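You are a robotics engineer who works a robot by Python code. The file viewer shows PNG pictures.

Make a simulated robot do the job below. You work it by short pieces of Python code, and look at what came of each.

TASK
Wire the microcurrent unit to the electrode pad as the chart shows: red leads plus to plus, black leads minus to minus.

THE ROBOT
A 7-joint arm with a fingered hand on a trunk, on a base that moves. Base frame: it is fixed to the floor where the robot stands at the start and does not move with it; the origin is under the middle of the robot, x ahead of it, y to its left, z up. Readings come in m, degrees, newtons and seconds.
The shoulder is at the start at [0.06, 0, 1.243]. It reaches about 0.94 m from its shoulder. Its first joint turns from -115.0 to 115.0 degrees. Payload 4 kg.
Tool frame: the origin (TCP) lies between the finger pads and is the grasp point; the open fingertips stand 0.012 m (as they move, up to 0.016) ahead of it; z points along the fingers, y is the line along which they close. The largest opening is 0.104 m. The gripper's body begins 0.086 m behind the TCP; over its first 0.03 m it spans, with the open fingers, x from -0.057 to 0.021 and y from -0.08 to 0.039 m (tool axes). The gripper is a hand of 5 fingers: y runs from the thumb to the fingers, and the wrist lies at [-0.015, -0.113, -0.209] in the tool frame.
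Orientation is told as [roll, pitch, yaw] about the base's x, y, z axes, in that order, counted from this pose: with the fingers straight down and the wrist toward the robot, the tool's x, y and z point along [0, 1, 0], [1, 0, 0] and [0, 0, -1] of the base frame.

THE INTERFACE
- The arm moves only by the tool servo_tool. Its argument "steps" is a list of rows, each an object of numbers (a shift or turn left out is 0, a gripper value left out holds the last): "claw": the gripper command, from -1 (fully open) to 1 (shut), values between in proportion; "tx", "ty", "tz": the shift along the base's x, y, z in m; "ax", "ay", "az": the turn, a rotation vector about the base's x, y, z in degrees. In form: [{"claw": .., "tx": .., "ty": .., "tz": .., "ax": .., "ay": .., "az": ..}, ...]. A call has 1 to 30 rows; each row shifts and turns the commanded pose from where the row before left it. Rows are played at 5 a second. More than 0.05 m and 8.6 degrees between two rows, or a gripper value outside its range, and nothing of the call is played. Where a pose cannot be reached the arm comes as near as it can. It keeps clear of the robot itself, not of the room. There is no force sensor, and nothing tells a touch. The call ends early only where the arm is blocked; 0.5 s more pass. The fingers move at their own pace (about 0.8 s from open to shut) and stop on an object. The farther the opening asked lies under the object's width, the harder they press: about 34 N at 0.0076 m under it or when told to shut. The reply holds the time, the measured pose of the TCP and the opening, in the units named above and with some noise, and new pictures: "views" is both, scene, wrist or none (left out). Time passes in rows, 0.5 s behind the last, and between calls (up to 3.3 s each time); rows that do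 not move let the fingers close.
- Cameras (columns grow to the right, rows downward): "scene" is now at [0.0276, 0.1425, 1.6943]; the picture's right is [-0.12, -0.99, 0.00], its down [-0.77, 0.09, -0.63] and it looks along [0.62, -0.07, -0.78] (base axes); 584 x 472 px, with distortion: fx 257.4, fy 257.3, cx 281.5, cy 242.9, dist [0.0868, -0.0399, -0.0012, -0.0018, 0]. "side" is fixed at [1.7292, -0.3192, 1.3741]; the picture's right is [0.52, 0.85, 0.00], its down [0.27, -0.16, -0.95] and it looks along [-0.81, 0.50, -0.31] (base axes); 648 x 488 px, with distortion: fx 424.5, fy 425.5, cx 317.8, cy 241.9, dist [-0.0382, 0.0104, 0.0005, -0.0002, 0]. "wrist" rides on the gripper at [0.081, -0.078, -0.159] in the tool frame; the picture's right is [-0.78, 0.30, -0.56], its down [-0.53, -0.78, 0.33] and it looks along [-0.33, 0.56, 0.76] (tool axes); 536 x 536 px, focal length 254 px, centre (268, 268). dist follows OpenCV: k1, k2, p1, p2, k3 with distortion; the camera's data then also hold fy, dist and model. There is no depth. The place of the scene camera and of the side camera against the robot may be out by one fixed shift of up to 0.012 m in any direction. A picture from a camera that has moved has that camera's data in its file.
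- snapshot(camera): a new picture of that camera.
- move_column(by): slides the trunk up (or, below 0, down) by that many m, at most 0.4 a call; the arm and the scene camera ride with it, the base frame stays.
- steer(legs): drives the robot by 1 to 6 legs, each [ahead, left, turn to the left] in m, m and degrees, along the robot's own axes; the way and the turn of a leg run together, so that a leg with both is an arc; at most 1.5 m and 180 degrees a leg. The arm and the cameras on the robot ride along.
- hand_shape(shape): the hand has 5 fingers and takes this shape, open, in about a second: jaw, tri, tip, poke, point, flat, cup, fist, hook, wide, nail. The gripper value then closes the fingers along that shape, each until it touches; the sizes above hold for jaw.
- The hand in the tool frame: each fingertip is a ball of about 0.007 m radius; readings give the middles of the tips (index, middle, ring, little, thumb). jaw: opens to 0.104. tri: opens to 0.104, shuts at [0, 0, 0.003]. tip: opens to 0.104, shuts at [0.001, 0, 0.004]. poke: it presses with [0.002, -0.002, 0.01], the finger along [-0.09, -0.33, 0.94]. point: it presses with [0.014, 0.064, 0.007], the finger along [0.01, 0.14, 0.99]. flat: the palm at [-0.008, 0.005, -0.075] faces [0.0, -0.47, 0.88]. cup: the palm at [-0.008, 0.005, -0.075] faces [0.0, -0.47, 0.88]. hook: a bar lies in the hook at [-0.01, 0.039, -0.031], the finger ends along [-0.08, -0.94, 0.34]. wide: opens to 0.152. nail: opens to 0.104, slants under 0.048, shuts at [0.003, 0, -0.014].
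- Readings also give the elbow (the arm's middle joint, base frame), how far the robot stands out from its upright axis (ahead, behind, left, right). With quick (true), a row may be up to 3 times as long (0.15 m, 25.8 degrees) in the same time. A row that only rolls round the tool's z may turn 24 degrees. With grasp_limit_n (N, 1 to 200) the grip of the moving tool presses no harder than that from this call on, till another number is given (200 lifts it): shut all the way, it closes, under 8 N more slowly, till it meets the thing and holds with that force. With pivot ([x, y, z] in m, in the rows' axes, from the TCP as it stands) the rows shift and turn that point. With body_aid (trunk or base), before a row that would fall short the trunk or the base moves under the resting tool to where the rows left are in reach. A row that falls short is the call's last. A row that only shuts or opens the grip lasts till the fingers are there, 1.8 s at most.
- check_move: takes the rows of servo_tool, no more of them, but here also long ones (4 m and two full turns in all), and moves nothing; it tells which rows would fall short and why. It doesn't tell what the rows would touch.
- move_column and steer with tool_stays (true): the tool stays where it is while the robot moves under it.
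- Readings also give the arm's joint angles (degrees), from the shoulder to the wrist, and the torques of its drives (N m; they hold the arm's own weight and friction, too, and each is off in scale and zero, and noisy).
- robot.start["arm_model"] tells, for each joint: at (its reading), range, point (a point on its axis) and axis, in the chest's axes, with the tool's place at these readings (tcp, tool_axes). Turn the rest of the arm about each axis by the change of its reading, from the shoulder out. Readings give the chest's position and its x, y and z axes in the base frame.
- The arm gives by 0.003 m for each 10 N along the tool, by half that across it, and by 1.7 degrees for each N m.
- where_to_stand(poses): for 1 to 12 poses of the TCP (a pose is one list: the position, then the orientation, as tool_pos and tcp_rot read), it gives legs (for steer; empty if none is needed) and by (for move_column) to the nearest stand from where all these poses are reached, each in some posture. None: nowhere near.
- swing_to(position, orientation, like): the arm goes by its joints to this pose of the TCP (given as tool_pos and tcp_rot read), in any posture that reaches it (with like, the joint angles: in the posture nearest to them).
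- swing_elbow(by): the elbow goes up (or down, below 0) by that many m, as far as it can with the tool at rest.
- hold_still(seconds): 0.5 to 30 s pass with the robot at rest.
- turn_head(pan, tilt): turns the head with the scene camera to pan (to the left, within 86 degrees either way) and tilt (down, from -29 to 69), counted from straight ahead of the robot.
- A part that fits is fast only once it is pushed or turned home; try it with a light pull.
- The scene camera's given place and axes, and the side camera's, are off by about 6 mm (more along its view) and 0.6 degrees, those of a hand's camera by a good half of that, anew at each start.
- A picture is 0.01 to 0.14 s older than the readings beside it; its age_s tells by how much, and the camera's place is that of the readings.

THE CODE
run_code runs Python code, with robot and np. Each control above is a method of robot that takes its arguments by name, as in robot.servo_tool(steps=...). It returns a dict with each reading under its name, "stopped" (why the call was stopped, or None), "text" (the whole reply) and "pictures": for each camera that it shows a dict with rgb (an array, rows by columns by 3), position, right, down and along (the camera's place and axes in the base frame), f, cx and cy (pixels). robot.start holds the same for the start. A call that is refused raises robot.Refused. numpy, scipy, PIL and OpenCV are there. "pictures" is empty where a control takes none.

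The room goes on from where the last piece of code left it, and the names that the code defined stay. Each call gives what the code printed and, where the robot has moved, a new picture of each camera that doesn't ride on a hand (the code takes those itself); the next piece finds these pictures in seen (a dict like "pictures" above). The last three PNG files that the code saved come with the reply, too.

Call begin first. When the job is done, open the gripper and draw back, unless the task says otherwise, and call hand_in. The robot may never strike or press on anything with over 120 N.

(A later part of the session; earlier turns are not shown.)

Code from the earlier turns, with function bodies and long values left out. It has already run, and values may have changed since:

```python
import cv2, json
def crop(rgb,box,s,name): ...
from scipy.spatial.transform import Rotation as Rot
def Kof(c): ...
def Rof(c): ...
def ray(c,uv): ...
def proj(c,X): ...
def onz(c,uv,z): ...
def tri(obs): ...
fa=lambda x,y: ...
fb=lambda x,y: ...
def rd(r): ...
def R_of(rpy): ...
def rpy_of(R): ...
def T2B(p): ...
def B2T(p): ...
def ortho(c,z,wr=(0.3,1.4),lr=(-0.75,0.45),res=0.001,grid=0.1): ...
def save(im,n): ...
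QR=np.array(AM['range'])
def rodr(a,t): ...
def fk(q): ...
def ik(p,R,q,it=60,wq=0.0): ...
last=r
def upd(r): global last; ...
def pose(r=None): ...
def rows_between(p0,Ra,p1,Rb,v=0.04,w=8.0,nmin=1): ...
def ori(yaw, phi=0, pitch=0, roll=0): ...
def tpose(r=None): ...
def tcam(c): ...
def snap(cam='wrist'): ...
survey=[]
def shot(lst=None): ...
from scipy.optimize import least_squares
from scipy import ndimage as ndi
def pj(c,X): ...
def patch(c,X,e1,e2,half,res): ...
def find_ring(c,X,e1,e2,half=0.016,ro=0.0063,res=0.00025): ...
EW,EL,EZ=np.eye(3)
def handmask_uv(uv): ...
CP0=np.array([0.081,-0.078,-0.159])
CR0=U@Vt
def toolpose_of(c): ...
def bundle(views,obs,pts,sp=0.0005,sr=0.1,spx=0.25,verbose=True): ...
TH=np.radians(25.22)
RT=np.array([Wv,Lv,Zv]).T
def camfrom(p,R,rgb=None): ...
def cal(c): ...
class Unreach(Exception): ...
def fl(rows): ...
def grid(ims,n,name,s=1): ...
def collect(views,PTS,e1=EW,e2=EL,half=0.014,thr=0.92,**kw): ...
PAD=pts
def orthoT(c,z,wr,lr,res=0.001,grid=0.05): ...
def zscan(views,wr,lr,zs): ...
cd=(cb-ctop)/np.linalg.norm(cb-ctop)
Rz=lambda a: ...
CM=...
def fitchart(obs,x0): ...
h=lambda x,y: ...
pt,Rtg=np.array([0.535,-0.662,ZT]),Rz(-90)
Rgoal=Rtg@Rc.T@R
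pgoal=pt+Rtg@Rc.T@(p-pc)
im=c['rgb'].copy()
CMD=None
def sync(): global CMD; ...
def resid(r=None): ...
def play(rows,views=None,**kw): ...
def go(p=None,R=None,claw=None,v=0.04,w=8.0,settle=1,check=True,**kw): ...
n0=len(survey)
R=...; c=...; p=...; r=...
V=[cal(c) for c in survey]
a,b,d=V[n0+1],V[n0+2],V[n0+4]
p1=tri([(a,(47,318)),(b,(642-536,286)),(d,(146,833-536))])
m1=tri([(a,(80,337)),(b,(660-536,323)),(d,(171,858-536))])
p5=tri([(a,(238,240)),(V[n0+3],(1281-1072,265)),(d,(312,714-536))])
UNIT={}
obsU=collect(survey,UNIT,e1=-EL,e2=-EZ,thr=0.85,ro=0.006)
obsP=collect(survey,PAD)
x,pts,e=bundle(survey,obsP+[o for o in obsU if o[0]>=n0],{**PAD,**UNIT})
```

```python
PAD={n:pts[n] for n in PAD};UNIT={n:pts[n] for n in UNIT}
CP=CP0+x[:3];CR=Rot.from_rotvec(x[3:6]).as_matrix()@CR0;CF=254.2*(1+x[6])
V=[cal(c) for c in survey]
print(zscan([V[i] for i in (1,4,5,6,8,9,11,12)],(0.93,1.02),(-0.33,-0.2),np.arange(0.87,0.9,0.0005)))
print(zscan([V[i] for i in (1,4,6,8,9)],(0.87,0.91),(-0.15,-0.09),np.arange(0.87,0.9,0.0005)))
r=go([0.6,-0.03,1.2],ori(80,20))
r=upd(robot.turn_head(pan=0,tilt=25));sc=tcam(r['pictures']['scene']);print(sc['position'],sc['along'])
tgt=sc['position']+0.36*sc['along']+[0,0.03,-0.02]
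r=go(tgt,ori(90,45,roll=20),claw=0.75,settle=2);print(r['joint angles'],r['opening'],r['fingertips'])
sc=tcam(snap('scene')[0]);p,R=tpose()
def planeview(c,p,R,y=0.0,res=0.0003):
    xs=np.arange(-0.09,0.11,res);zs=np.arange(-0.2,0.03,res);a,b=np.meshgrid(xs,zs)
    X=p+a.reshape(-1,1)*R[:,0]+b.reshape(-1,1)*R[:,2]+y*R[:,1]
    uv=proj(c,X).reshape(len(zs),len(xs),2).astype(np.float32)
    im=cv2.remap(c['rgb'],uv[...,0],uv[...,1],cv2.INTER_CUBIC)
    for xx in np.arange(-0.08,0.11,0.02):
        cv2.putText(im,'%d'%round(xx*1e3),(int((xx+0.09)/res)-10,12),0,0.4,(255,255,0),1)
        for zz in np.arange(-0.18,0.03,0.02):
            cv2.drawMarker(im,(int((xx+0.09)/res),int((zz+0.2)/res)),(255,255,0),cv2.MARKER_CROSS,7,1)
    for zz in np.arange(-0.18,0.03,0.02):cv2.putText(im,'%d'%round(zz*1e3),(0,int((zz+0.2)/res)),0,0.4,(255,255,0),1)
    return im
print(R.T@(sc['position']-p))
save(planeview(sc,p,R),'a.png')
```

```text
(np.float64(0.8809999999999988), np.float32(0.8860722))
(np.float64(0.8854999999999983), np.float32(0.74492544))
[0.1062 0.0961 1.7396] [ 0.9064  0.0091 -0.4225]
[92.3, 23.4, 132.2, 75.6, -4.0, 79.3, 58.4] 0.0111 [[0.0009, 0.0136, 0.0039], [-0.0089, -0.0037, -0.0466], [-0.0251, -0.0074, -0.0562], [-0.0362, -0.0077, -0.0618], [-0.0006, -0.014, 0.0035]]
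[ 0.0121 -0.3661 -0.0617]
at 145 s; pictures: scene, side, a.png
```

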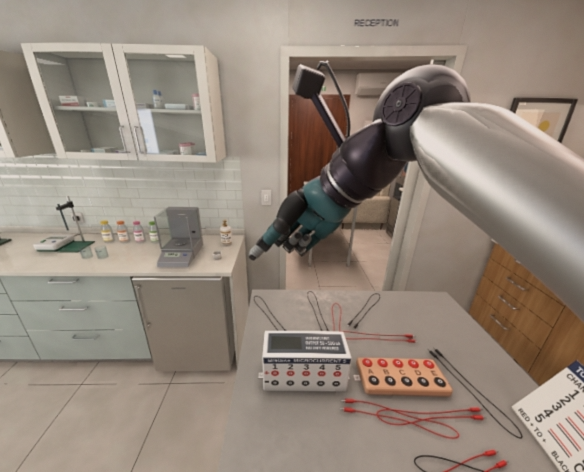

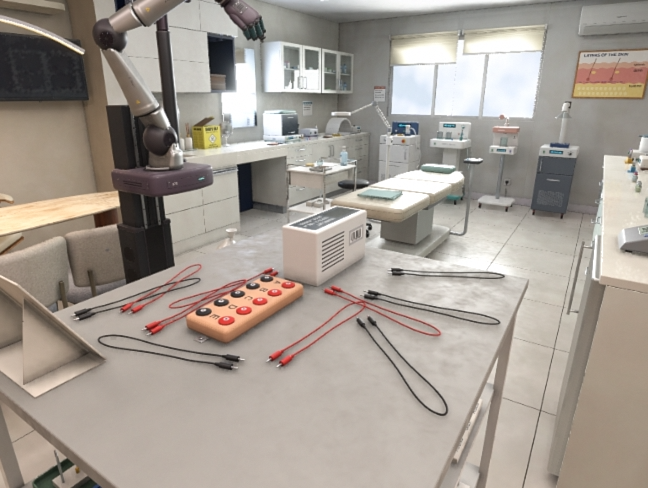

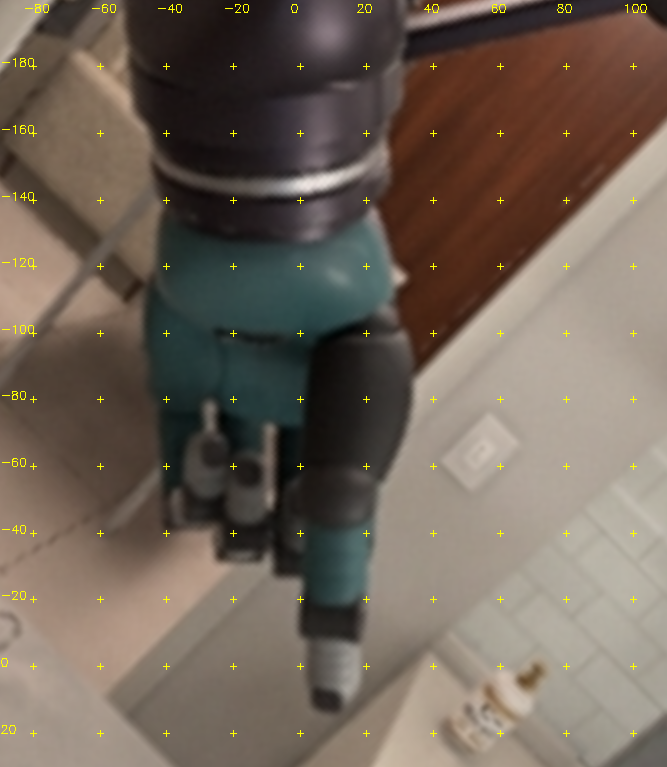

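```python
ZT=0.8795
HS=np.array([[0,-0.02,0.0035,0.007],[0,0.02,0.0035,0.007],
 [0,-0.03,-0.015,0.009],[0.002,-0.038,-0.04,0.011],[0.008,-0.04,-0.06,0.014],[0.009,-0.035,-0.085,0.016],
 [0.001,0.028,-0.012,0.008],[0.005,0.038,-0.03,0.009],[0.009,0.035,-0.055,0.01],[0.012,0.03,-0.075,0.012],
 [-0.009,0.03,-0.038,0.009],[-0.009,0.01,-0.036,0.009],[-0.027,0.028,-0.042,0.009],[-0.027,0.008,-0.042,0.009],[-0.043,0.022,-0.05,0.009],[-0.043,0.005,-0.05,0.009],[-0.045,0.02,-0.075,0.012],
 [-0.03,0.005,-0.1,0.028],[0,0.005,-0.1,0.026],[-0.015,-0.04,-0.115,0.038],[-0.015,-0.07,-0.153,0.04],[-0.015,-0.113,-0.209,0.052],
 [0.087,-0.082,-0.17,0.028],[0.05,-0.082,-0.172,0.014]])
BOX={'table':([0.37,-0.815,0.5],[1.32,0.258,ZT]),'unit':([0.716,-0.128,0.8],[0.838,0.163,1.04]),'pad':([0.706,-0.484,0.8],[0.836,-0.197,0.923]),
 'chart':([0.385,-0.80,0.8],[0.68,-0.655,0.93]),'chart2':([0.385,-0.80,0.8],[0.68,-0.685,0.99]),'chart3':([0.385,-0.80,0.8],[0.68,-0.715,1.04]),'chart4':([0.385,-0.80,0.8],[0.68,-0.745,1.10])}
def clearance(p,R,skip=0):
    C=p+HS[skip:,:3]@R.T;best=(9,None,None)
    for n,(a,b) in BOX.items():
        d=np.maximum(np.array(a)-C,C-np.array(b));d=np.linalg.norm(np.maximum(d,0),axis=1)+np.minimum(d.max(1),0)-HS[skip:,3]
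        i=d.argmin()
        if d[i]<best[0]:best=(round(float(d[i]),4),n,int(i)+skip)
    return best
def cmdT(): return B2T(CMD[0]),RT.T@CMD[1]
def pathclear(p0,Ra,p1,Rb,skip=2):
    rv=Rot.from_matrix(Rb@Ra.T).as_rotvec();n=int(max(3,np.linalg.norm(p1-p0)/0.01,np.linalg.norm(rv)/0.04))
    return min(clearance(p0+(p1-p0)*t,Rot.from_rotvec(rv*t).as_matrix()@Ra,skip) for t in np.linspace(0,1,n+1)[1:])
def mv(p=None,R=None,margin=0.002,**kw):
    p0,Ra=cmdT();p=p0 if p is None else np.array(p,float);R=Ra if R is None else R
    cl=pathclear(p0,Ra,p,R)
    if cl[0]<margin and cl[0]<clearance(p0,Ra,2)[0]: raise Unreach('clearance %s'%(cl,))
    return go(p,R,**kw)
def base_to(w=None,l=None,**kw):
    c=B2T(last['chest position']);hd=np.radians(last['robot x, y, heading'][2])-TH
    d=np.array([0 if w is None else w-c[0],0 if l is None else l-c[1],0]);d=rodr(EZ,-hd)@d
    r=upd(robot.steer(legs=[[float(d[0]),float(d[1]),0]],**kw));sync();print('base',B2T(r['chest position']),r['robot x, y, heading'][2]);return r
r=mv([0.62,-0.1,1.2],ori(45,30));print(r['joint angles'])
upd(robot.turn_head(pan=0,tilt=52))
base_to(l=-0.28)
vs=[]
for p,R in [([0.80,-0.50,1.05],ori(30,30)),([0.84,-0.53,0.96],ori(30,40)),([0.86,-0.53,0.93],ori(10,40))]:
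    r=mv(p,R,settle=2,claw=0.55);vs.append(cal(shot()));print(*resid(),r['joint angles'],r['opening'])
grid(vs,3,'a.png')
grid([orthoT(c,0.8855,(0.85,0.93),(-0.57,-0.49),0.0002,0.01) for c in vs],3,'b.png')
```

```text
[60.7, 18.4, 59.8, 117.5, -75.8, 18.1, 113.5]
base [ 0.0593 -0.2862  1.2422] 25.7
[2.9372 2.2235 0.2   ] [-0.15    0.2598 -0.02  ] [41.0, 60.5, 37.8, 75.6, -96.0, 26.3, 119.7] 0.021
[1.3449 2.5275 0.9   ] [-0.3236  0.159   0.2795] [42.6, 77.6, 39.2, 63.7, -126.4, 17.5, 143.9] 0.021
[0.3836 3.2877 1.2   ] [ 0.0349 -0.1969  0.08  ] [34.4, 83.8, 41.1, 56.0, -123.0, 37.4, 153.7] 0.021
at 157 s; pictures: scene, side, a.png, b.png
```

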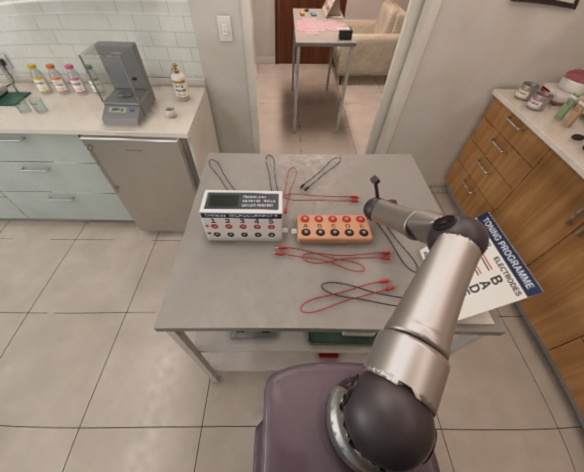

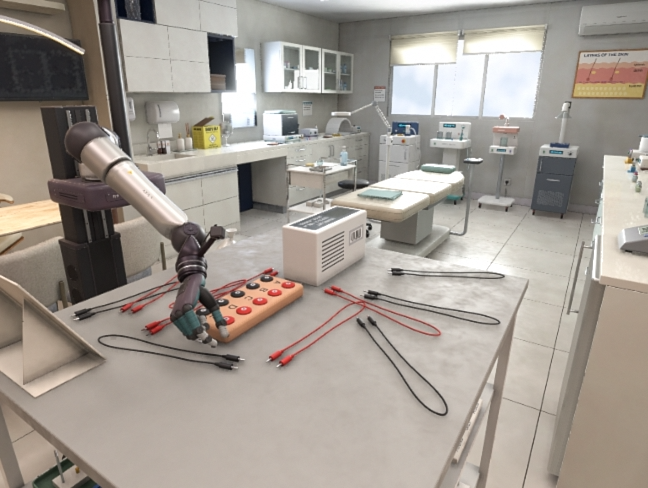

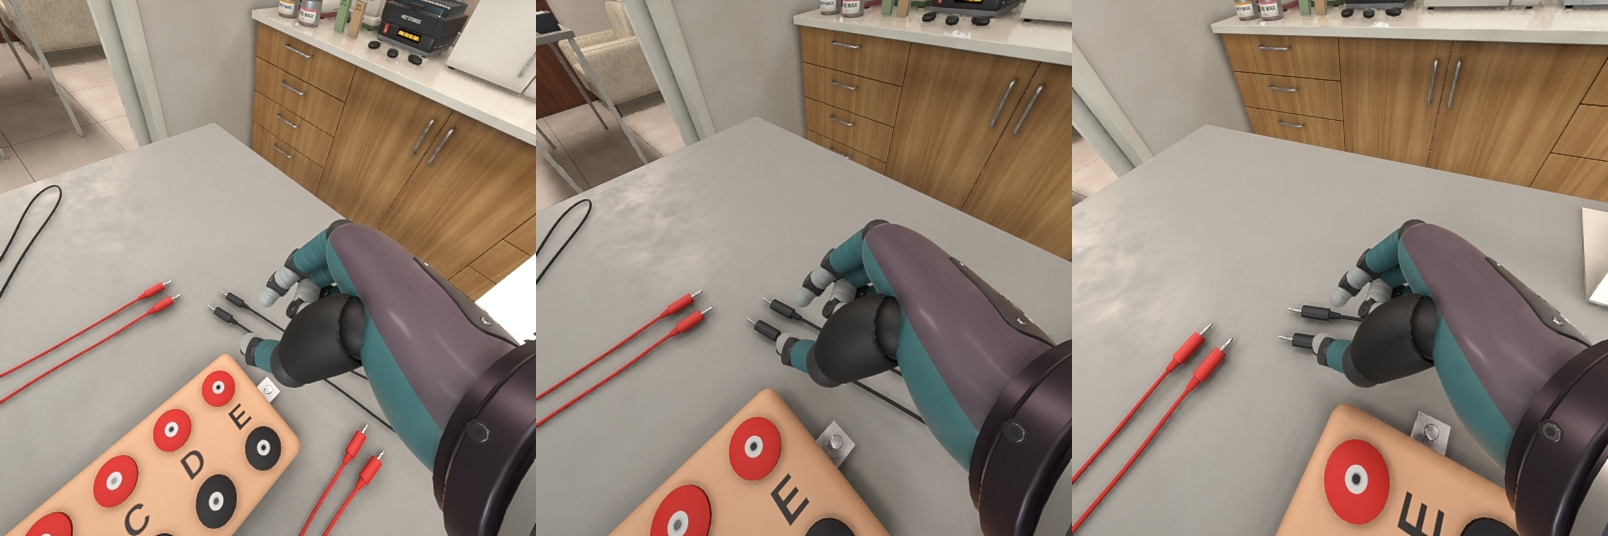

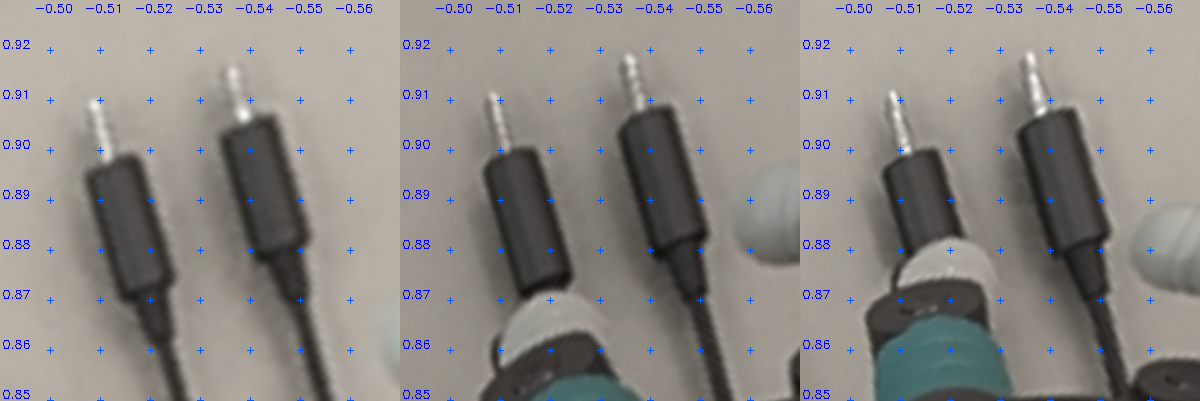

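```python
from scipy.optimize import minimize
PL=dict(r=0.0055,L=0.026,pin=0.013,pr=0.0015)
def perp(a):
    u=np.cross(a,[0,0,1.] if abs(a[2])<0.9 else [1.,0,0]);u/=np.linalg.norm(u);return u,np.cross(a,u)
def contour(c,F,a,pl=PL):
    # F: middle of the handle's front face, a: unit axis toward the pin. Gives pixels, outward normals, kind
    o=c['position'];d=o-F;dp=d-(d@a)*a;D=np.linalg.norm(dp);u=dp/D;v=np.cross(a,u);r=pl['r']
    al=np.arccos(r/D);P3=[];T3=[];K=[]
    s=np.linspace(0.06,0.94,16)*pl['L']
    for sg in(1,-1):
        n=np.cos(al)*u+sg*np.sin(al)*v
        P3.append(F-s[:,None]*a+r*n);T3.append(np.tile(n,(len(s),1)));K+=[0 if sg>0 else 1]*len(s)
    th=np.radians([-62,-50,-38,-27,27,38,50,62])
    for k,(Cc,sa) in enumerate([(F,1),(F-pl['L']*a,-1)]):
        side=-1 if ((o-Cc)@a)*sa>0 else 1
        t=th if k==0 else np.radians([-62,-50,50,62])
        n=side*np.cos(t)[:,None]*u+np.sin(t)[:,None]*v
        P3.append(Cc+r*n);T3.append(np.tile(sa*a,(len(t),1)));K+=[2+k]*len(t)
    P3=np.vstack(P3);T3=np.vstack(T3);uv=PJ(c,P3);nn=PJ(c,P3+1e-4*T3)-uv
    K=np.array(K);ax=PJ(c,np.array([F,F+1e-3*a]));ax=ax[1]-ax[0];ax/=np.linalg.norm(ax);nx=np.array([-ax[1],ax[0]])
    nn[K<2]=np.sign(nn[K<2]@nx)[:,None]*nx
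    return uv,nn/np.linalg.norm(nn,axis=1)[:,None],K
def PJ(c,X): return proj(c,X) if 'dist' in c else pj(c,X)
def samp(g,uv): return ndi.map_coordinates(g,[uv[...,1],uv[...,0]],order=3,prefilter=False,mode='nearest')
def gimg(c):
    if 'g' not in c: c['g']=ndi.spline_filter((c['rgb'][...,1].astype(float)*0.7+c['rgb'][...,2]*0.3))
    return c['g']
def edges(c,uv,nn,rng):
    s=np.arange(-rng,rng+1e-6,0.1);g=gimg(c)
    pr=samp(g,uv[:,None]+s[None,:,None]*nn[:,None]+0.5*nn[:,None])-samp(g,uv[:,None]+s[None,:,None]*nn[:,None]-0.5*nn[:,None])
    i=(pr*np.exp(-0.5*(s/(rng*1.0))**2)).argmax(1);st=pr[np.arange(len(i)),i]
    i2=np.array([ii-5+np.argmax(p[max(ii-5,0):ii+6]) if ii>=5 else ii for ii,p in zip(i,pr)])
    ok=(st>14)&(i2>0)&(i2<len(s)-1)
    return uv+s[i2][:,None]*nn,ok
def drawplug(c,F,a,s=8,half=36,pts=None,pl=PL,extra=None):
    m=PJ(c,F-0.004*a)[0];x0,y0=int(m[0])-half,int(m[1])-half
    M=np.array([[s,0,-s*x0+(s-1)/2],[0,s,-s*y0+(s-1)/2]],float)
    im=cv2.warpAffine(c['rgb'],M,(2*half*s,2*half*s),flags=cv2.INTER_CUBIC)
    f=lambda q:tuple(np.int32(np.round(M@np.r_[q,1])))
    for q in contour(c,F,a,pl)[0]: cv2.circle(im,f(q),1,(0,255,0),-1)
    cv2.drawMarker(im,f(PJ(c,F+pl['pin']*a)[0]),(0,255,255),cv2.MARKER_CROSS,9,1)
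    if pts is not None:
        for q in pts: cv2.circle(im,f(q),1,(255,255,0),-1)
    if extra is not None:
        for X in extra: cv2.drawMarker(im,f(PJ(c,X)[0]),(255,0,255),cv2.MARKER_TILTED_CROSS,9,1)
    return im
def dirv(yaw,pit=0): 
    y,p=np.radians(yaw),np.radians(pit);return np.array([np.cos(y)*np.cos(p),np.sin(y)*np.cos(p),np.sin(p)])
def fitgen(cs,model,x0,prior=None,rngs=(3,2,1.2,1.0),keep=None,sig=0.25):
    x=np.array(x0,float)
    for rng in rngs:
        E=[]
        for k,c in enumerate(cs):
            uv,nn,K=contour(c,*model(x,k));q,ok=edges(c,uv,nn,rng)
            if keep is not None: ok&=keep(c,uv,K)
            E.append((q,nn,ok))
        def f(x):
            e=[(((contour(c,*model(x,k))[0]-q)*nn).sum(1)/sig)[ok] for k,(c,(q,nn,ok)) in enumerate(zip(cs,E))]
            if prior is not None:e.append(prior(x))
            return np.concatenate(e)
        s=least_squares(f,x,loss='cauchy',f_scale=max(1.0,rng*1.2) ,x_scale='jac',max_nfev=25);x=s.x
    n=sum(e[2].sum() for e in E);ee=s.fun[:n]*sig
    return x,dict(n=int(n),inl=int((abs(ee)<0.4).sum()),med=float(np.median(abs(ee))) if n else 9,E=E,cov=np.linalg.pinv(s.jac.T@s.jac))
model=lambda x,k:(x[:3],dirv(x[3],x[4]),dict(PL,r=x[5],L=x[6]))
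allv=vs+[V[9],V[11],V[12]]
x,inf=fitgen(allv[:5],model,[0.9065,-0.5395,0.8855,14,0,0.0055,0.026]);print(x,inf['n'],inf['inl'],inf['med'])
ims=[drawplug(c,*model(x,0)[:2],s=5,pl=model(x,0)[2]) for c in vs]
x,inf=fitgen([V[i] for i in(4,6,8,9,1)],model,[0.872,-0.141,0.8855,170,0,0.0055,0.026]);print(x,inf['n'],inf['inl'],inf['med'])
ims+=[drawplug(V[i],*model(x,0)[:2],s=5,pl=model(x,0)[2]) for i in (6,8,9)]
grid(ims,3,'a.png')
```

```text
[ 0.9045 -0.5387  0.8867 16.3514  0.1633  0.0058  0.0252] 220 195 0.09883579326585207
code27:9: RuntimeWarning: invalid value encountered in arccos
  al=np.arccos(r/D);P3=[];T3=[];K=[]
[  0.8706  -0.1434   0.8889 167.9659   5.1609   0.0002  -0.0469] 53 45 0.24017342286353052
at 157 s; pictures: a.png
```

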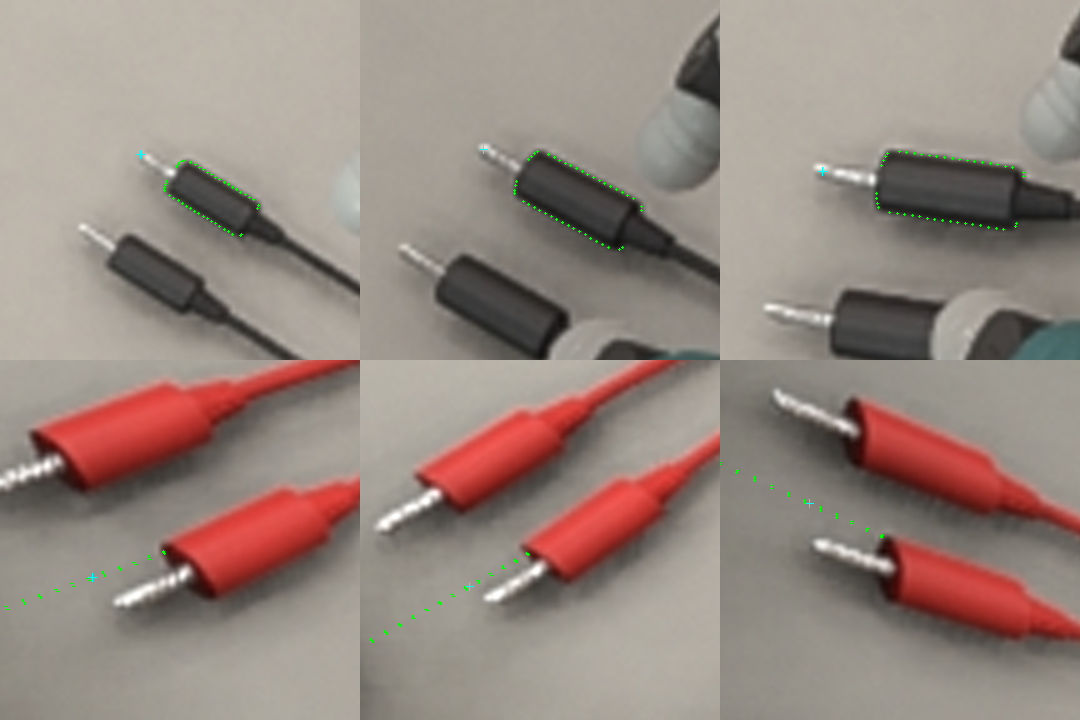

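```python
PL=dict(r=0.0058,L=0.0255,pin=0.014,pr=0.0015);ZP=0.886
_contour=contour
def contour(c,F,a,pl=None): return _contour(c,F,a,pl or PL)
_draw=drawplug
def drawplug(c,F,a,pl=None,**k): return _draw(c,F,a,pl=pl or PL,**k)
def coarse(c,mid,yaw,rad=0.012,dy=30,z=None):
    z=z or ZP;res=0.0005;best=(-9,)
    for y in np.arange(yaw-dy,yaw+dy+1,4):
        a=dirv(y);b=np.cross(EZ,a);X=np.array([mid[0],mid[1],z])
        im,s=patch(c,X,a,b,rad+0.024,res);g=(im[...,1]*0.7+im[...,2]*0.3).astype(np.float32)
        xx,yy=np.meshgrid(np.arange(-0.022,0.0221,res),np.arange(-0.011,0.0111,res))
        T=np.ones_like(xx);T[(abs(xx)<0.013)&(abs(yy)<0.006)]=0;T[(xx<=-0.013)&(abs(yy)<0.003)]=0;T[(xx>=0.013)&(abs(yy)<0.0015)]=1.4
        sc=cv2.matchTemplate(g,T.astype(np.float32),cv2.TM_CCOEFF_NORMED)
        A=s[0]+(np.arange(sc.shape[1])+T.shape[1]//2)*res;B=s[0]+(np.arange(sc.shape[0])+T.shape[0]//2)*res
        sc[np.hypot(*np.meshgrid(A,B))>rad]=-1
        j,i=np.unravel_index(sc.argmax(),sc.shape)
        if sc[j,i]>best[0]:best=(float(sc[j,i]),X+A[i]*a+B[j]*b,y)
    return best
for vv,mid,yaw in [([V[i] for i in(6,4,8,9,1,13)],(0.893,-0.143),170),([V[i] for i in(6,4,8,9,1)],(0.897,-0.118),170),(vs[::-1]+[V[9],V[10]],(0.954,-0.46),-90),([V[11],V[1],V[0],V[4],vs[0]],(0.665,-0.53),-90)]:
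    sc,m,y=coarse(vv[0],mid,yaw);F=m+0.0128*dirv(y)
    x,inf=fitgen(vv,model,[*F,y,0,0.0058,0.0255]);print(round(sc,2),x,inf['n'],inf['inl'],inf['med'])
```

```text
0.7 [  0.8729  -0.1461   0.883  171.1873   0.2057   0.0057   0.0254] 237 163 0.2587948577659741
0.64 [  0.8749  -0.1218   0.8893 170.3186   1.2532   0.0056   0.0249] 189 131 0.23329805066169446
0.7 [  0.9487  -0.4742   0.8885 -97.831    6.1651   0.0061   0.0253] 182 141 0.20911838424562468
0.87 [  0.6651  -0.5448   0.8892 -86.4274  -0.5474   0.0058   0.0251] 212 160 0.10482514708499338
at 157 s; pictures: none, as the robot has not moved
```

```python
USED=set()
def register(c,verbose=False,skip=()):
    O=[]
    for PTS,e1,e2,ro in((PAD,EW,EL,0.0063),(UNIT,-EL,-EZ,0.006)):
        for n,X in PTS.items():
            if n in USED or n in skip:continue
            Y=Rof(c)@(X-c['position'])
            if Y[2]<0.03:continue
            uv=pj(c,X)[0];d=X-c['position'];dist=np.linalg.norm(d)
            if not(14<uv[0]<522 and 14<uv[1]<522) or dist>0.5:continue
            nrm=EZ if PTS is PAD else -EW
            if -nrm@d/dist<0.2:continue
            Y,sc=find_ring(c,X,e1,e2,half=0.0145 if -nrm@d/dist>0.4 else 0.017,ro=ro)
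            if Y is not None and sc>0.9:O.append((X,pj(c,Y)[0],n))
    if not O: c['nreg']=0;return c
    X=np.array([o[0] for o in O]);uv=np.array([o[1] for o in O]);p,R=c['p'],c['R']
    def f(x):
        cc=camfrom(p+x[:3],Rot.from_rotvec(x[3:]).as_matrix()@R)
        return np.r_[((pj(cc,X)-uv)/0.1).ravel(),x[:3]/0.0005,x[3:]/np.radians(0.07)]
    s=least_squares(f,np.zeros(6),loss='soft_l1',f_scale=2,x_scale=1e-3)
    if verbose:print('reg',[o[2] for o in O],(s.x[:3]*1e3).round(2),np.degrees(s.x[3:]).round(2),'res %.2f'%(abs(s.fun[:-6]).max()*0.1))
    cc=camfrom(p+s.x[:3],Rot.from_rotvec(s.x[3:]).as_matrix()@R,c['rgb']);cc['nreg']=len(O);return cc
V=[register(cal(c),k>20) for k,c in enumerate(survey)];vs=[register(c,True) for c in vs]
for vv,mid,yaw in [([V[i] for i in(6,4,8,9,1,13)],(0.893,-0.143),170),([V[i] for i in(6,4,8,9,1)],(0.897,-0.118),170),([V[11],V[1],V[0],V[4],vs[0]],(0.665,-0.53),-90),(vs[::-1]+[V[9],V[11]],(0.893,-0.542),16)]:
    sc,m,y=coarse(vv[0],mid,yaw);F=m+0.0128*dirv(y)
    x,inf=fitgen(vv,model,[*F,y,0,0.0058,0.0255],rngs=(3,3,2,1.5,1,1));print(round(sc,2),x,inf['n'],inf['inl'],inf['med'])
```

```text
reg ['A-', 'B-', '1+', '1-', '2+', '2-', '3+', '3-', '4+', '4-', '5+', '5-'] [ 0.28 -0.05  0.27] [-0.01 -0.01 -0.  ] res 0.05
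reg ['A-', 'B+', 'B-', 'C-', '2+', '2-', '3+', '3-', '4+', '4-', '5+', '5-'] [ 0.08 -0.31  0.13] [-0.08  0.01  0.1 ] res 0.11
reg ['1+', '1-', '2+', '2-', '3+', '3-', '4+', '4-'] [-0.62 -0.33 -0.33] [-0.02  0.02  0.03] res 0.05
reg ['C+', 'D+', 'D-', 'E+', 'E-'] [ 0.75  0.56 -0.51] [ 0.02 -0.04  0.01] res 0.14
reg ['E+'] [-0.05  0.63  0.07] [ 0.01  0.   -0.  ] res 0.01
reg ['E+'] [-0.27  0.15  0.01] [0. 0. 0.] res 0.00
0.7 [  0.8711  -0.1471   0.8861 171.1224  -0.0467   0.0057   0.0252] 262 253 0.1004013809282496
0.64 [  0.8758  -0.1205   0.8866 170.1027   0.2108   0.0057   0.025 ] 210 209 0.09708716651564925
0.87 [  0.6654  -0.5455   0.8869 -86.5076  -0.7915   0.0058   0.0253] 220 220 0.09824840617143213
0.72 [ 0.9043 -0.538   0.8873 16.5645  0.5913  0.0057  0.0253] 220 220 0.09797707423032612
at 157 s; pictures: none, as the robot has not moved
```

```python
PL=dict(r=0.0057,L=0.0253,pin=0.0143,pr=0.0015);ZP=0.8866;ZT=0.8806
def look(verbose=False,**k): return register(cal(shot()),verbose,**k)
mv([0.84,-0.53,1.0],ori(10,40));mv([0.74,-0.42,0.99],ori(10,40),settle=3)
log=[]
for d in [(0,0,0),(0,0,0),(1,0,0),(1,0,0),(1,0,0),(-3,0,0),(0,1,0),(0,1,0),(0,-2,0),(0,0,-1),(0,0,-1),(0,0,-10),(10,0,0),(0,0,12),(-10,0,0)]:
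    p,R=cmdT();r=go(p+np.array(d)*1e-3,R,v=0.005,settle=1,check=False);c=look();p,R=cmdT()
    print(d,c['nreg'],'true-cmd',((c['p']-p)*1e3).round(2),Rot.from_matrix(c['R']@R.T).as_rotvec(degrees=True).round(2),'read-cmd',resid()[0].round(2))
```

```text
(0, 0, 0) 5 true-cmd [1.14 2.51 1.67] [-0.04 -0.03  0.06] read-cmd [0.44 2.4  0.8 ]
(0, 0, 0) 5 true-cmd [1.18 2.45 1.75] [-0.05 -0.03  0.06] read-cmd [0.53 2.35 0.9 ]
(1, 0, 0) 5 true-cmd [1.09 3.07 1.11] [ 0.01 -0.01  0.06] read-cmd [-0.14  3.75  1.4 ]
(1, 0, 0) 5 true-cmd [0.23 3.14 0.88] [ 0.   -0.01  0.07] read-cmd [-1.14  3.75  1.3 ]
(1, 0, 0) 5 true-cmd [0.07 3.73 1.07] [-0.01  0.01  0.06] read-cmd [-1.22  4.31  1.5 ]
(-3, 0, 0) 5 true-cmd [0.5  3.49 0.7 ] [-0.05 -0.03  0.06] read-cmd [-0.51  2.95  1.  ]
(0, 1, 0) 5 true-cmd [ 0.57  3.02 -0.1 ] [-0.02  0.    0.07] read-cmd [-0.76  3.07  0.3 ]
(0, 1, 0) 5 true-cmd [ 0.62  2.79 -0.15] [-0.01 -0.03  0.08] read-cmd [ 0.92  3.05 -0.7 ]
(0, -2, 0) 5 true-cmd [ 0.72  3.46 -0.54] [-0.04 -0.03  0.06] read-cmd [-0.45  4.25 -0.9 ]
(0, 0, -1) 5 true-cmd [0.78 3.1  0.11] [-0.04 -0.03  0.06] read-cmd [-0.36  3.99 -0.4 ]
(0, 0, -1) 5 true-cmd [ 0.93  3.57 -0.35] [-0.02  0.03  0.07] read-cmd [ 0.4   3.96 -1.4 ]
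(0, 0, -10) 5 true-cmd [0.82 2.88 0.28] [-0.04 -0.01  0.07] read-cmd [-0.43  3.36  0.2 ]
(10, 0, 0) 5 true-cmd [-0.21  3.33  0.36] [-0.01 -0.01  0.07] read-cmd [-1.27  3.57  0.1 ]
(0, 0, 12) 5 true-cmd [-0.04  2.77  0.23] [-0.03  0.01  0.05] read-cmd [-0.7  2.2  0.9]
(-10, 0, 0) 5 true-cmd [-0.12  3.16  1.27] [-0.05 -0.    0.07] read-cmd [-1.5  3.2  1.7]
at 170 s; pictures: scene, side
```

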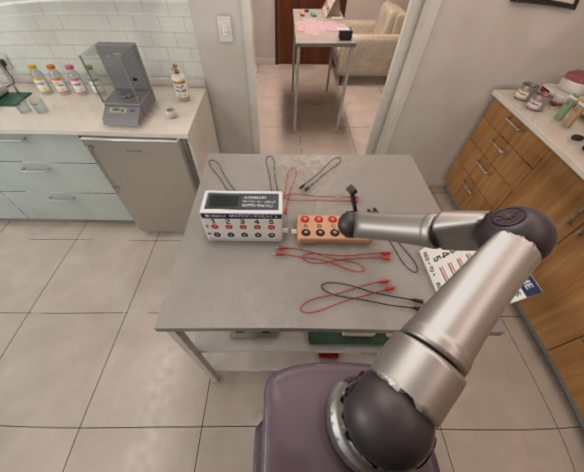

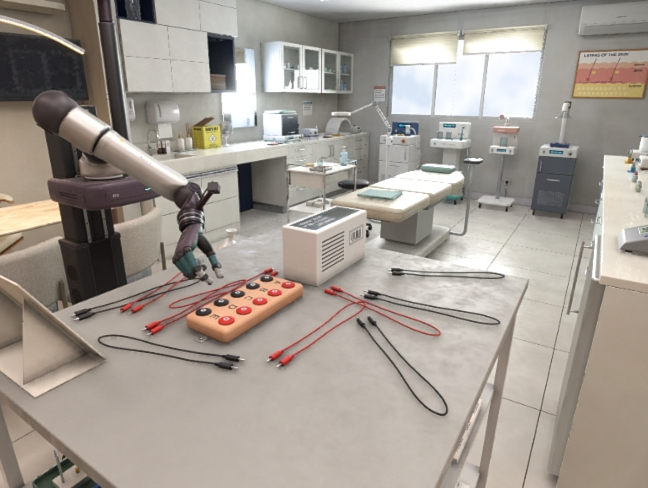

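```python
print(last['joint angles'],B2T(last['elbow']))
def chestT():
    return B2T(last['chest position']),RT.T@np.array(last['chest axes']).T
def solve(p,R,seeds=None,n=24,chest=None):
    pc,Rc=chest or chestT();out=[];rs=np.random.RandomState(0)
    for q in (seeds or [QR[:,0]*0.7+(QR[:,1]-QR[:,0])*0.7*rs.rand(7) for i in range(n)]):
        q,e=ik(Rc.T@(p-pc),Rc.T@R,q)
        if e<1e-3: out.append((q,pc+Rc@fk(q)[2][3]))
    return out
def swing(p,R,like=None):
    kw={} if like is None else dict(like=[float(v) for v in like])
    r=upd(robot.swing_to(position=[float(v) for v in T2B(p)],orientation=[float(v) for v in rpy_of(RT@R)],**kw));sync();print('swung',r['joint angles'],B2T(r['elbow']));return r
def est(c):
    # take the commanded pose to be where the registered picture says the tool is
    CMD[0]=T2B(c['p']);CMD[1]=RT@c['R']
mv([0.72,-0.40,1.2],ori(10,40))
for q,e in solve(np.array([0.72,-0.40,1.2]),ori(10,40),seeds=[[-12,44,-53,85,34,23,46],[0,40,-10,90,40,-30,40]]):print(q.round(),e)
swing([0.72,-0.40,1.2],ori(10,40),[-12,44,-53,85,34,23,46])
def fitplug(cs,mid,yaw,rad=0.012,dy=30,z=None,show=None):
    z=z or ZP
    sc,m,y=coarse(cs[0],mid,yaw,rad,dy,z);F=m+0.0127*dirv(y)
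    x,inf=fitgen(cs,lambda x,k:(np.array([x[0],x[1],z]),dirv(x[2])),[F[0],F[1],y])
    F=np.array([x[0],x[1],z]);print('plug',F,'yaw %.1f'%x[2],'score %.2f'%sc,inf['n'],inf['inl'],'med %.2f'%inf['med'])
    return F,x[2],inf
F,yaw,_=fitplug([vs[1],vs[0]],(0.885,-0.515),16)
PHI=40;GB=0.014
def grasp_pose(F,yaw,side=0.0,dz=0.0,phi=None):
    R=ori(yaw,PHI if phi is None else phi);ball=F-GB*dirv(yaw);ball[2]=ZT+0.0072+dz
    return ball-R@np.array([0,side,0.0035]),R
p,R=grasp_pose(F,yaw,0.002);print(clearance(p,R,2),clearance(p,R,0))
mv(p+[0,0,0.08],R);r=mv(p+[0,0,0.02],R,claw=0.6,settle=2,v=0.02);print(r['joint angles'],B2T(r['elbow']),r['opening'],r['fingertips'])
c=look(True);F,yaw,_=fitplug([c],F-0.0127*dirv(yaw),yaw,0.004,8)
grid([c['rgb'],cv2.resize(drawplug(c,F,dirv(yaw)),(536,536))],2,'a.png')
```

```text
[44.4, 72.5, 53.9, 95.9, -134.9, 61.8, 170.0] [ 0.359  -0.5136  1.3453]
[-41.  44. -65. 100.  36.  14.  63.] [ 0.3019 -0.1205  1.4934]
[-12.  28. -21. 100. 117. -21. -35.] [ 0.2782 -0.2467  1.552 ]
swung [-40.7, 43.6, -64.6, 99.9, 34.3, 13.1, 64.5] [ 0.3    -0.1217  1.4984]
plug [ 0.8966 -0.5113  0.8866] yaw 16.4 score 0.70 88 88 med 0.10
(-0.0004, 'pad', 3) (-0.0004, 'pad', 3)
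[2.3, 86.3, -33.6, 48.9, 38.6, 1.9, 58.8] [ 0.4685 -0.2921  1.2656] 0.0197 [[-0.0007, 0.017, 0.0045], [-0.0089, -0.0037, -0.0466], [-0.0251, -0.0074, -0.0562], [-0.0362, -0.0077, -0.0618], [-0.0001, -0.0176, 0.0025]]
reg ['E+'] [ 0.56 -0.72 -0.06] [0. 0. 0.] res 0.01
plug [ 0.8965 -0.5113  0.8866] yaw 16.5 score 0.64 38 30 med 0.13
at 182 s; pictures: scene, side, a.png
```

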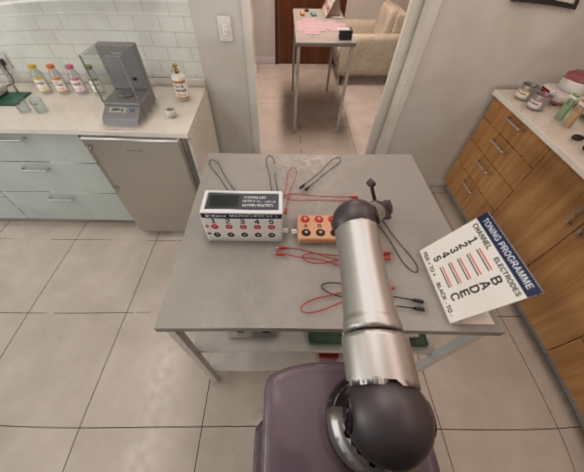

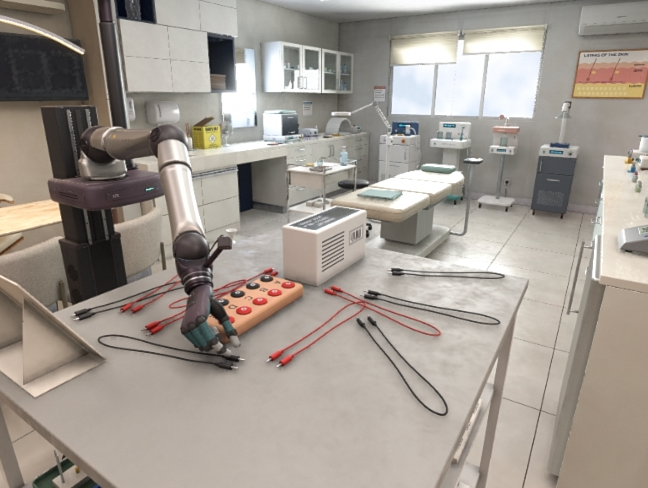

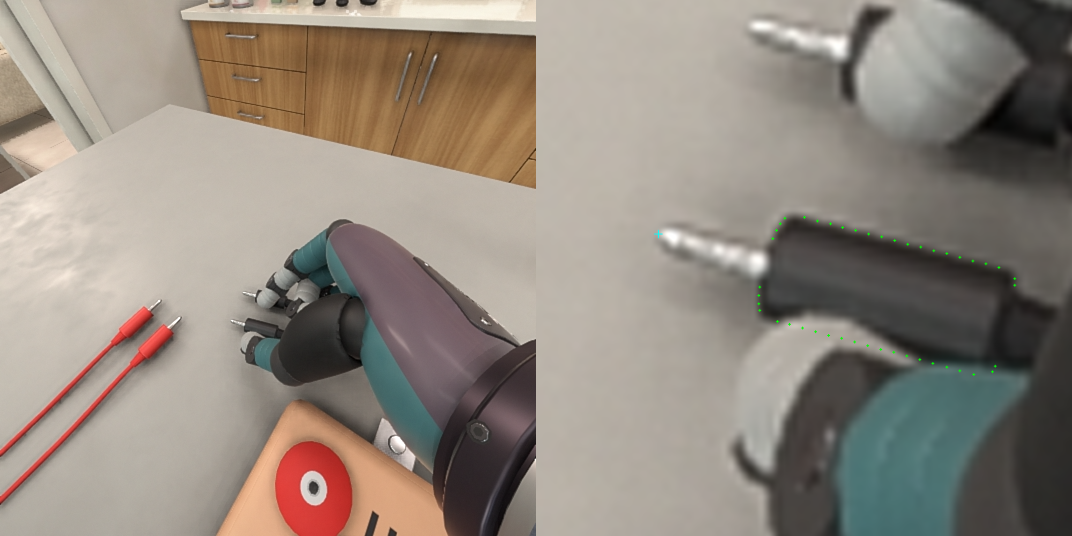

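```python
F,yaw,_=fitplug([vs[2],vs[1]],(0.893,-0.542),16)
est(c)
p,R=grasp_pose(F,yaw,-0.0025);print(clearance(p,R,2))
mv(p+[0,0,0.02],R,settle=1,v=0.01);c=look(True);est(c)
mv(p+[0,0,0.003],R,settle=1,v=0.006);c1=look(True);est(c1);print((c1['p']-p)*1e3)
mv(p,R,settle=1,v=0.003);c2=look(True);print((c2['p']-p)*1e3,last['fingertips'])
def zoom(c,s=6,cx=258,cy=325,half=44): 
    return cv2.resize(c['rgb'][cy-half:cy+half,cx-half:cx+half],None,fx=s,fy=s,interpolation=cv2.INTER_CUBIC)
grid([zoom(c),zoom(c1),zoom(c2)],3,'a.png')
```

```text
plug [ 0.9046 -0.5383  0.8866] yaw 16.2 score 0.73 88 81 med 0.11
(0.0126, 'table', 14)
[-0.4247  0.69    3.4863]
[ 0.8385 -1.4863  1.3828] [[-0.0007, 0.017, 0.0045], [-0.0089, -0.0037, -0.0466], [-0.0251, -0.0074, -0.0562], [-0.0362, -0.0077, -0.0618], [0.0008, -0.0189, 0.0031]]
at 185 s; pictures: scene, side, a.png
```

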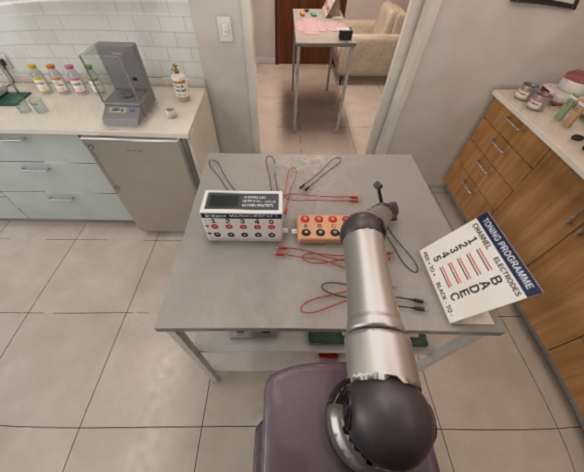

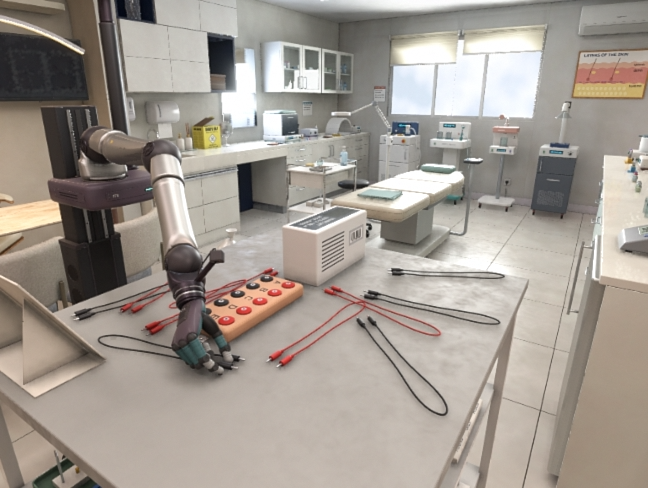

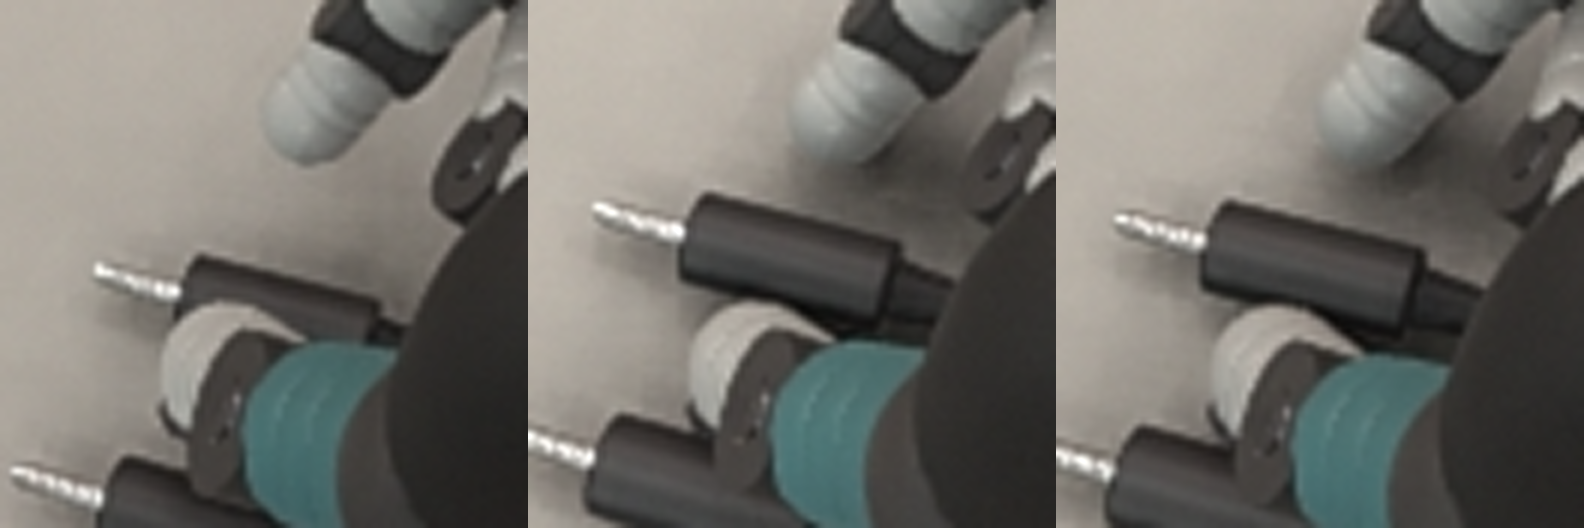

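```python
ims=[]
r=play([{'claw':0.72}],grasp_limit_n=6);print(r['opening'],r['fingertips'][0],r['fingertips'][4]);ca=look();ims.append(zoom(ca))
r=play([{'claw':1.0}],grasp_limit_n=6);print(r['opening'],r['fingertips'][0],r['fingertips'][4]);cb_=look();ims.append(zoom(cb_))
r=play([{'claw':1.0},{'tx':0}],grasp_limit_n=18);print(r['opening'],r['fingertips'][0],r['fingertips'][4]);cc=look();ims.append(zoom(cc))
p,R=cmdT()
for dz in (0.008,0.025,0.06):
    r=go(p+[0,0,dz],R,v=0.008,settle=1);print(r['opening'],r['fingertips'][0],r['fingertips'][4]);cd_=look();ims.append(zoom(cd_))
grid(ims,3,'a.png')
```

```text
0.0112 [0.0008, 0.0099, 0.0038] [0.0011, -0.013, 0.0021]
0.0089 [0.0009, 0.0093, 0.0041] [0.0016, -0.0123, 0.0032]
0.0089 [0.0033, 0.0078, 0.0033] [0.0016, -0.0111, 0.0016]
0.0053 [0.0019, 0.0029, 0.0019] [0.0005, -0.0052, 0.0016]
0.0001 [0.002, 0.0029, 0.0043] [-0.0007, -0.0043, 0.0031]
0.0001 [0.0024, -0.0027, 0.0015] [-0.0071, 0.0002, 0.0013]
at 194 s; pictures: scene, side, a.png
```

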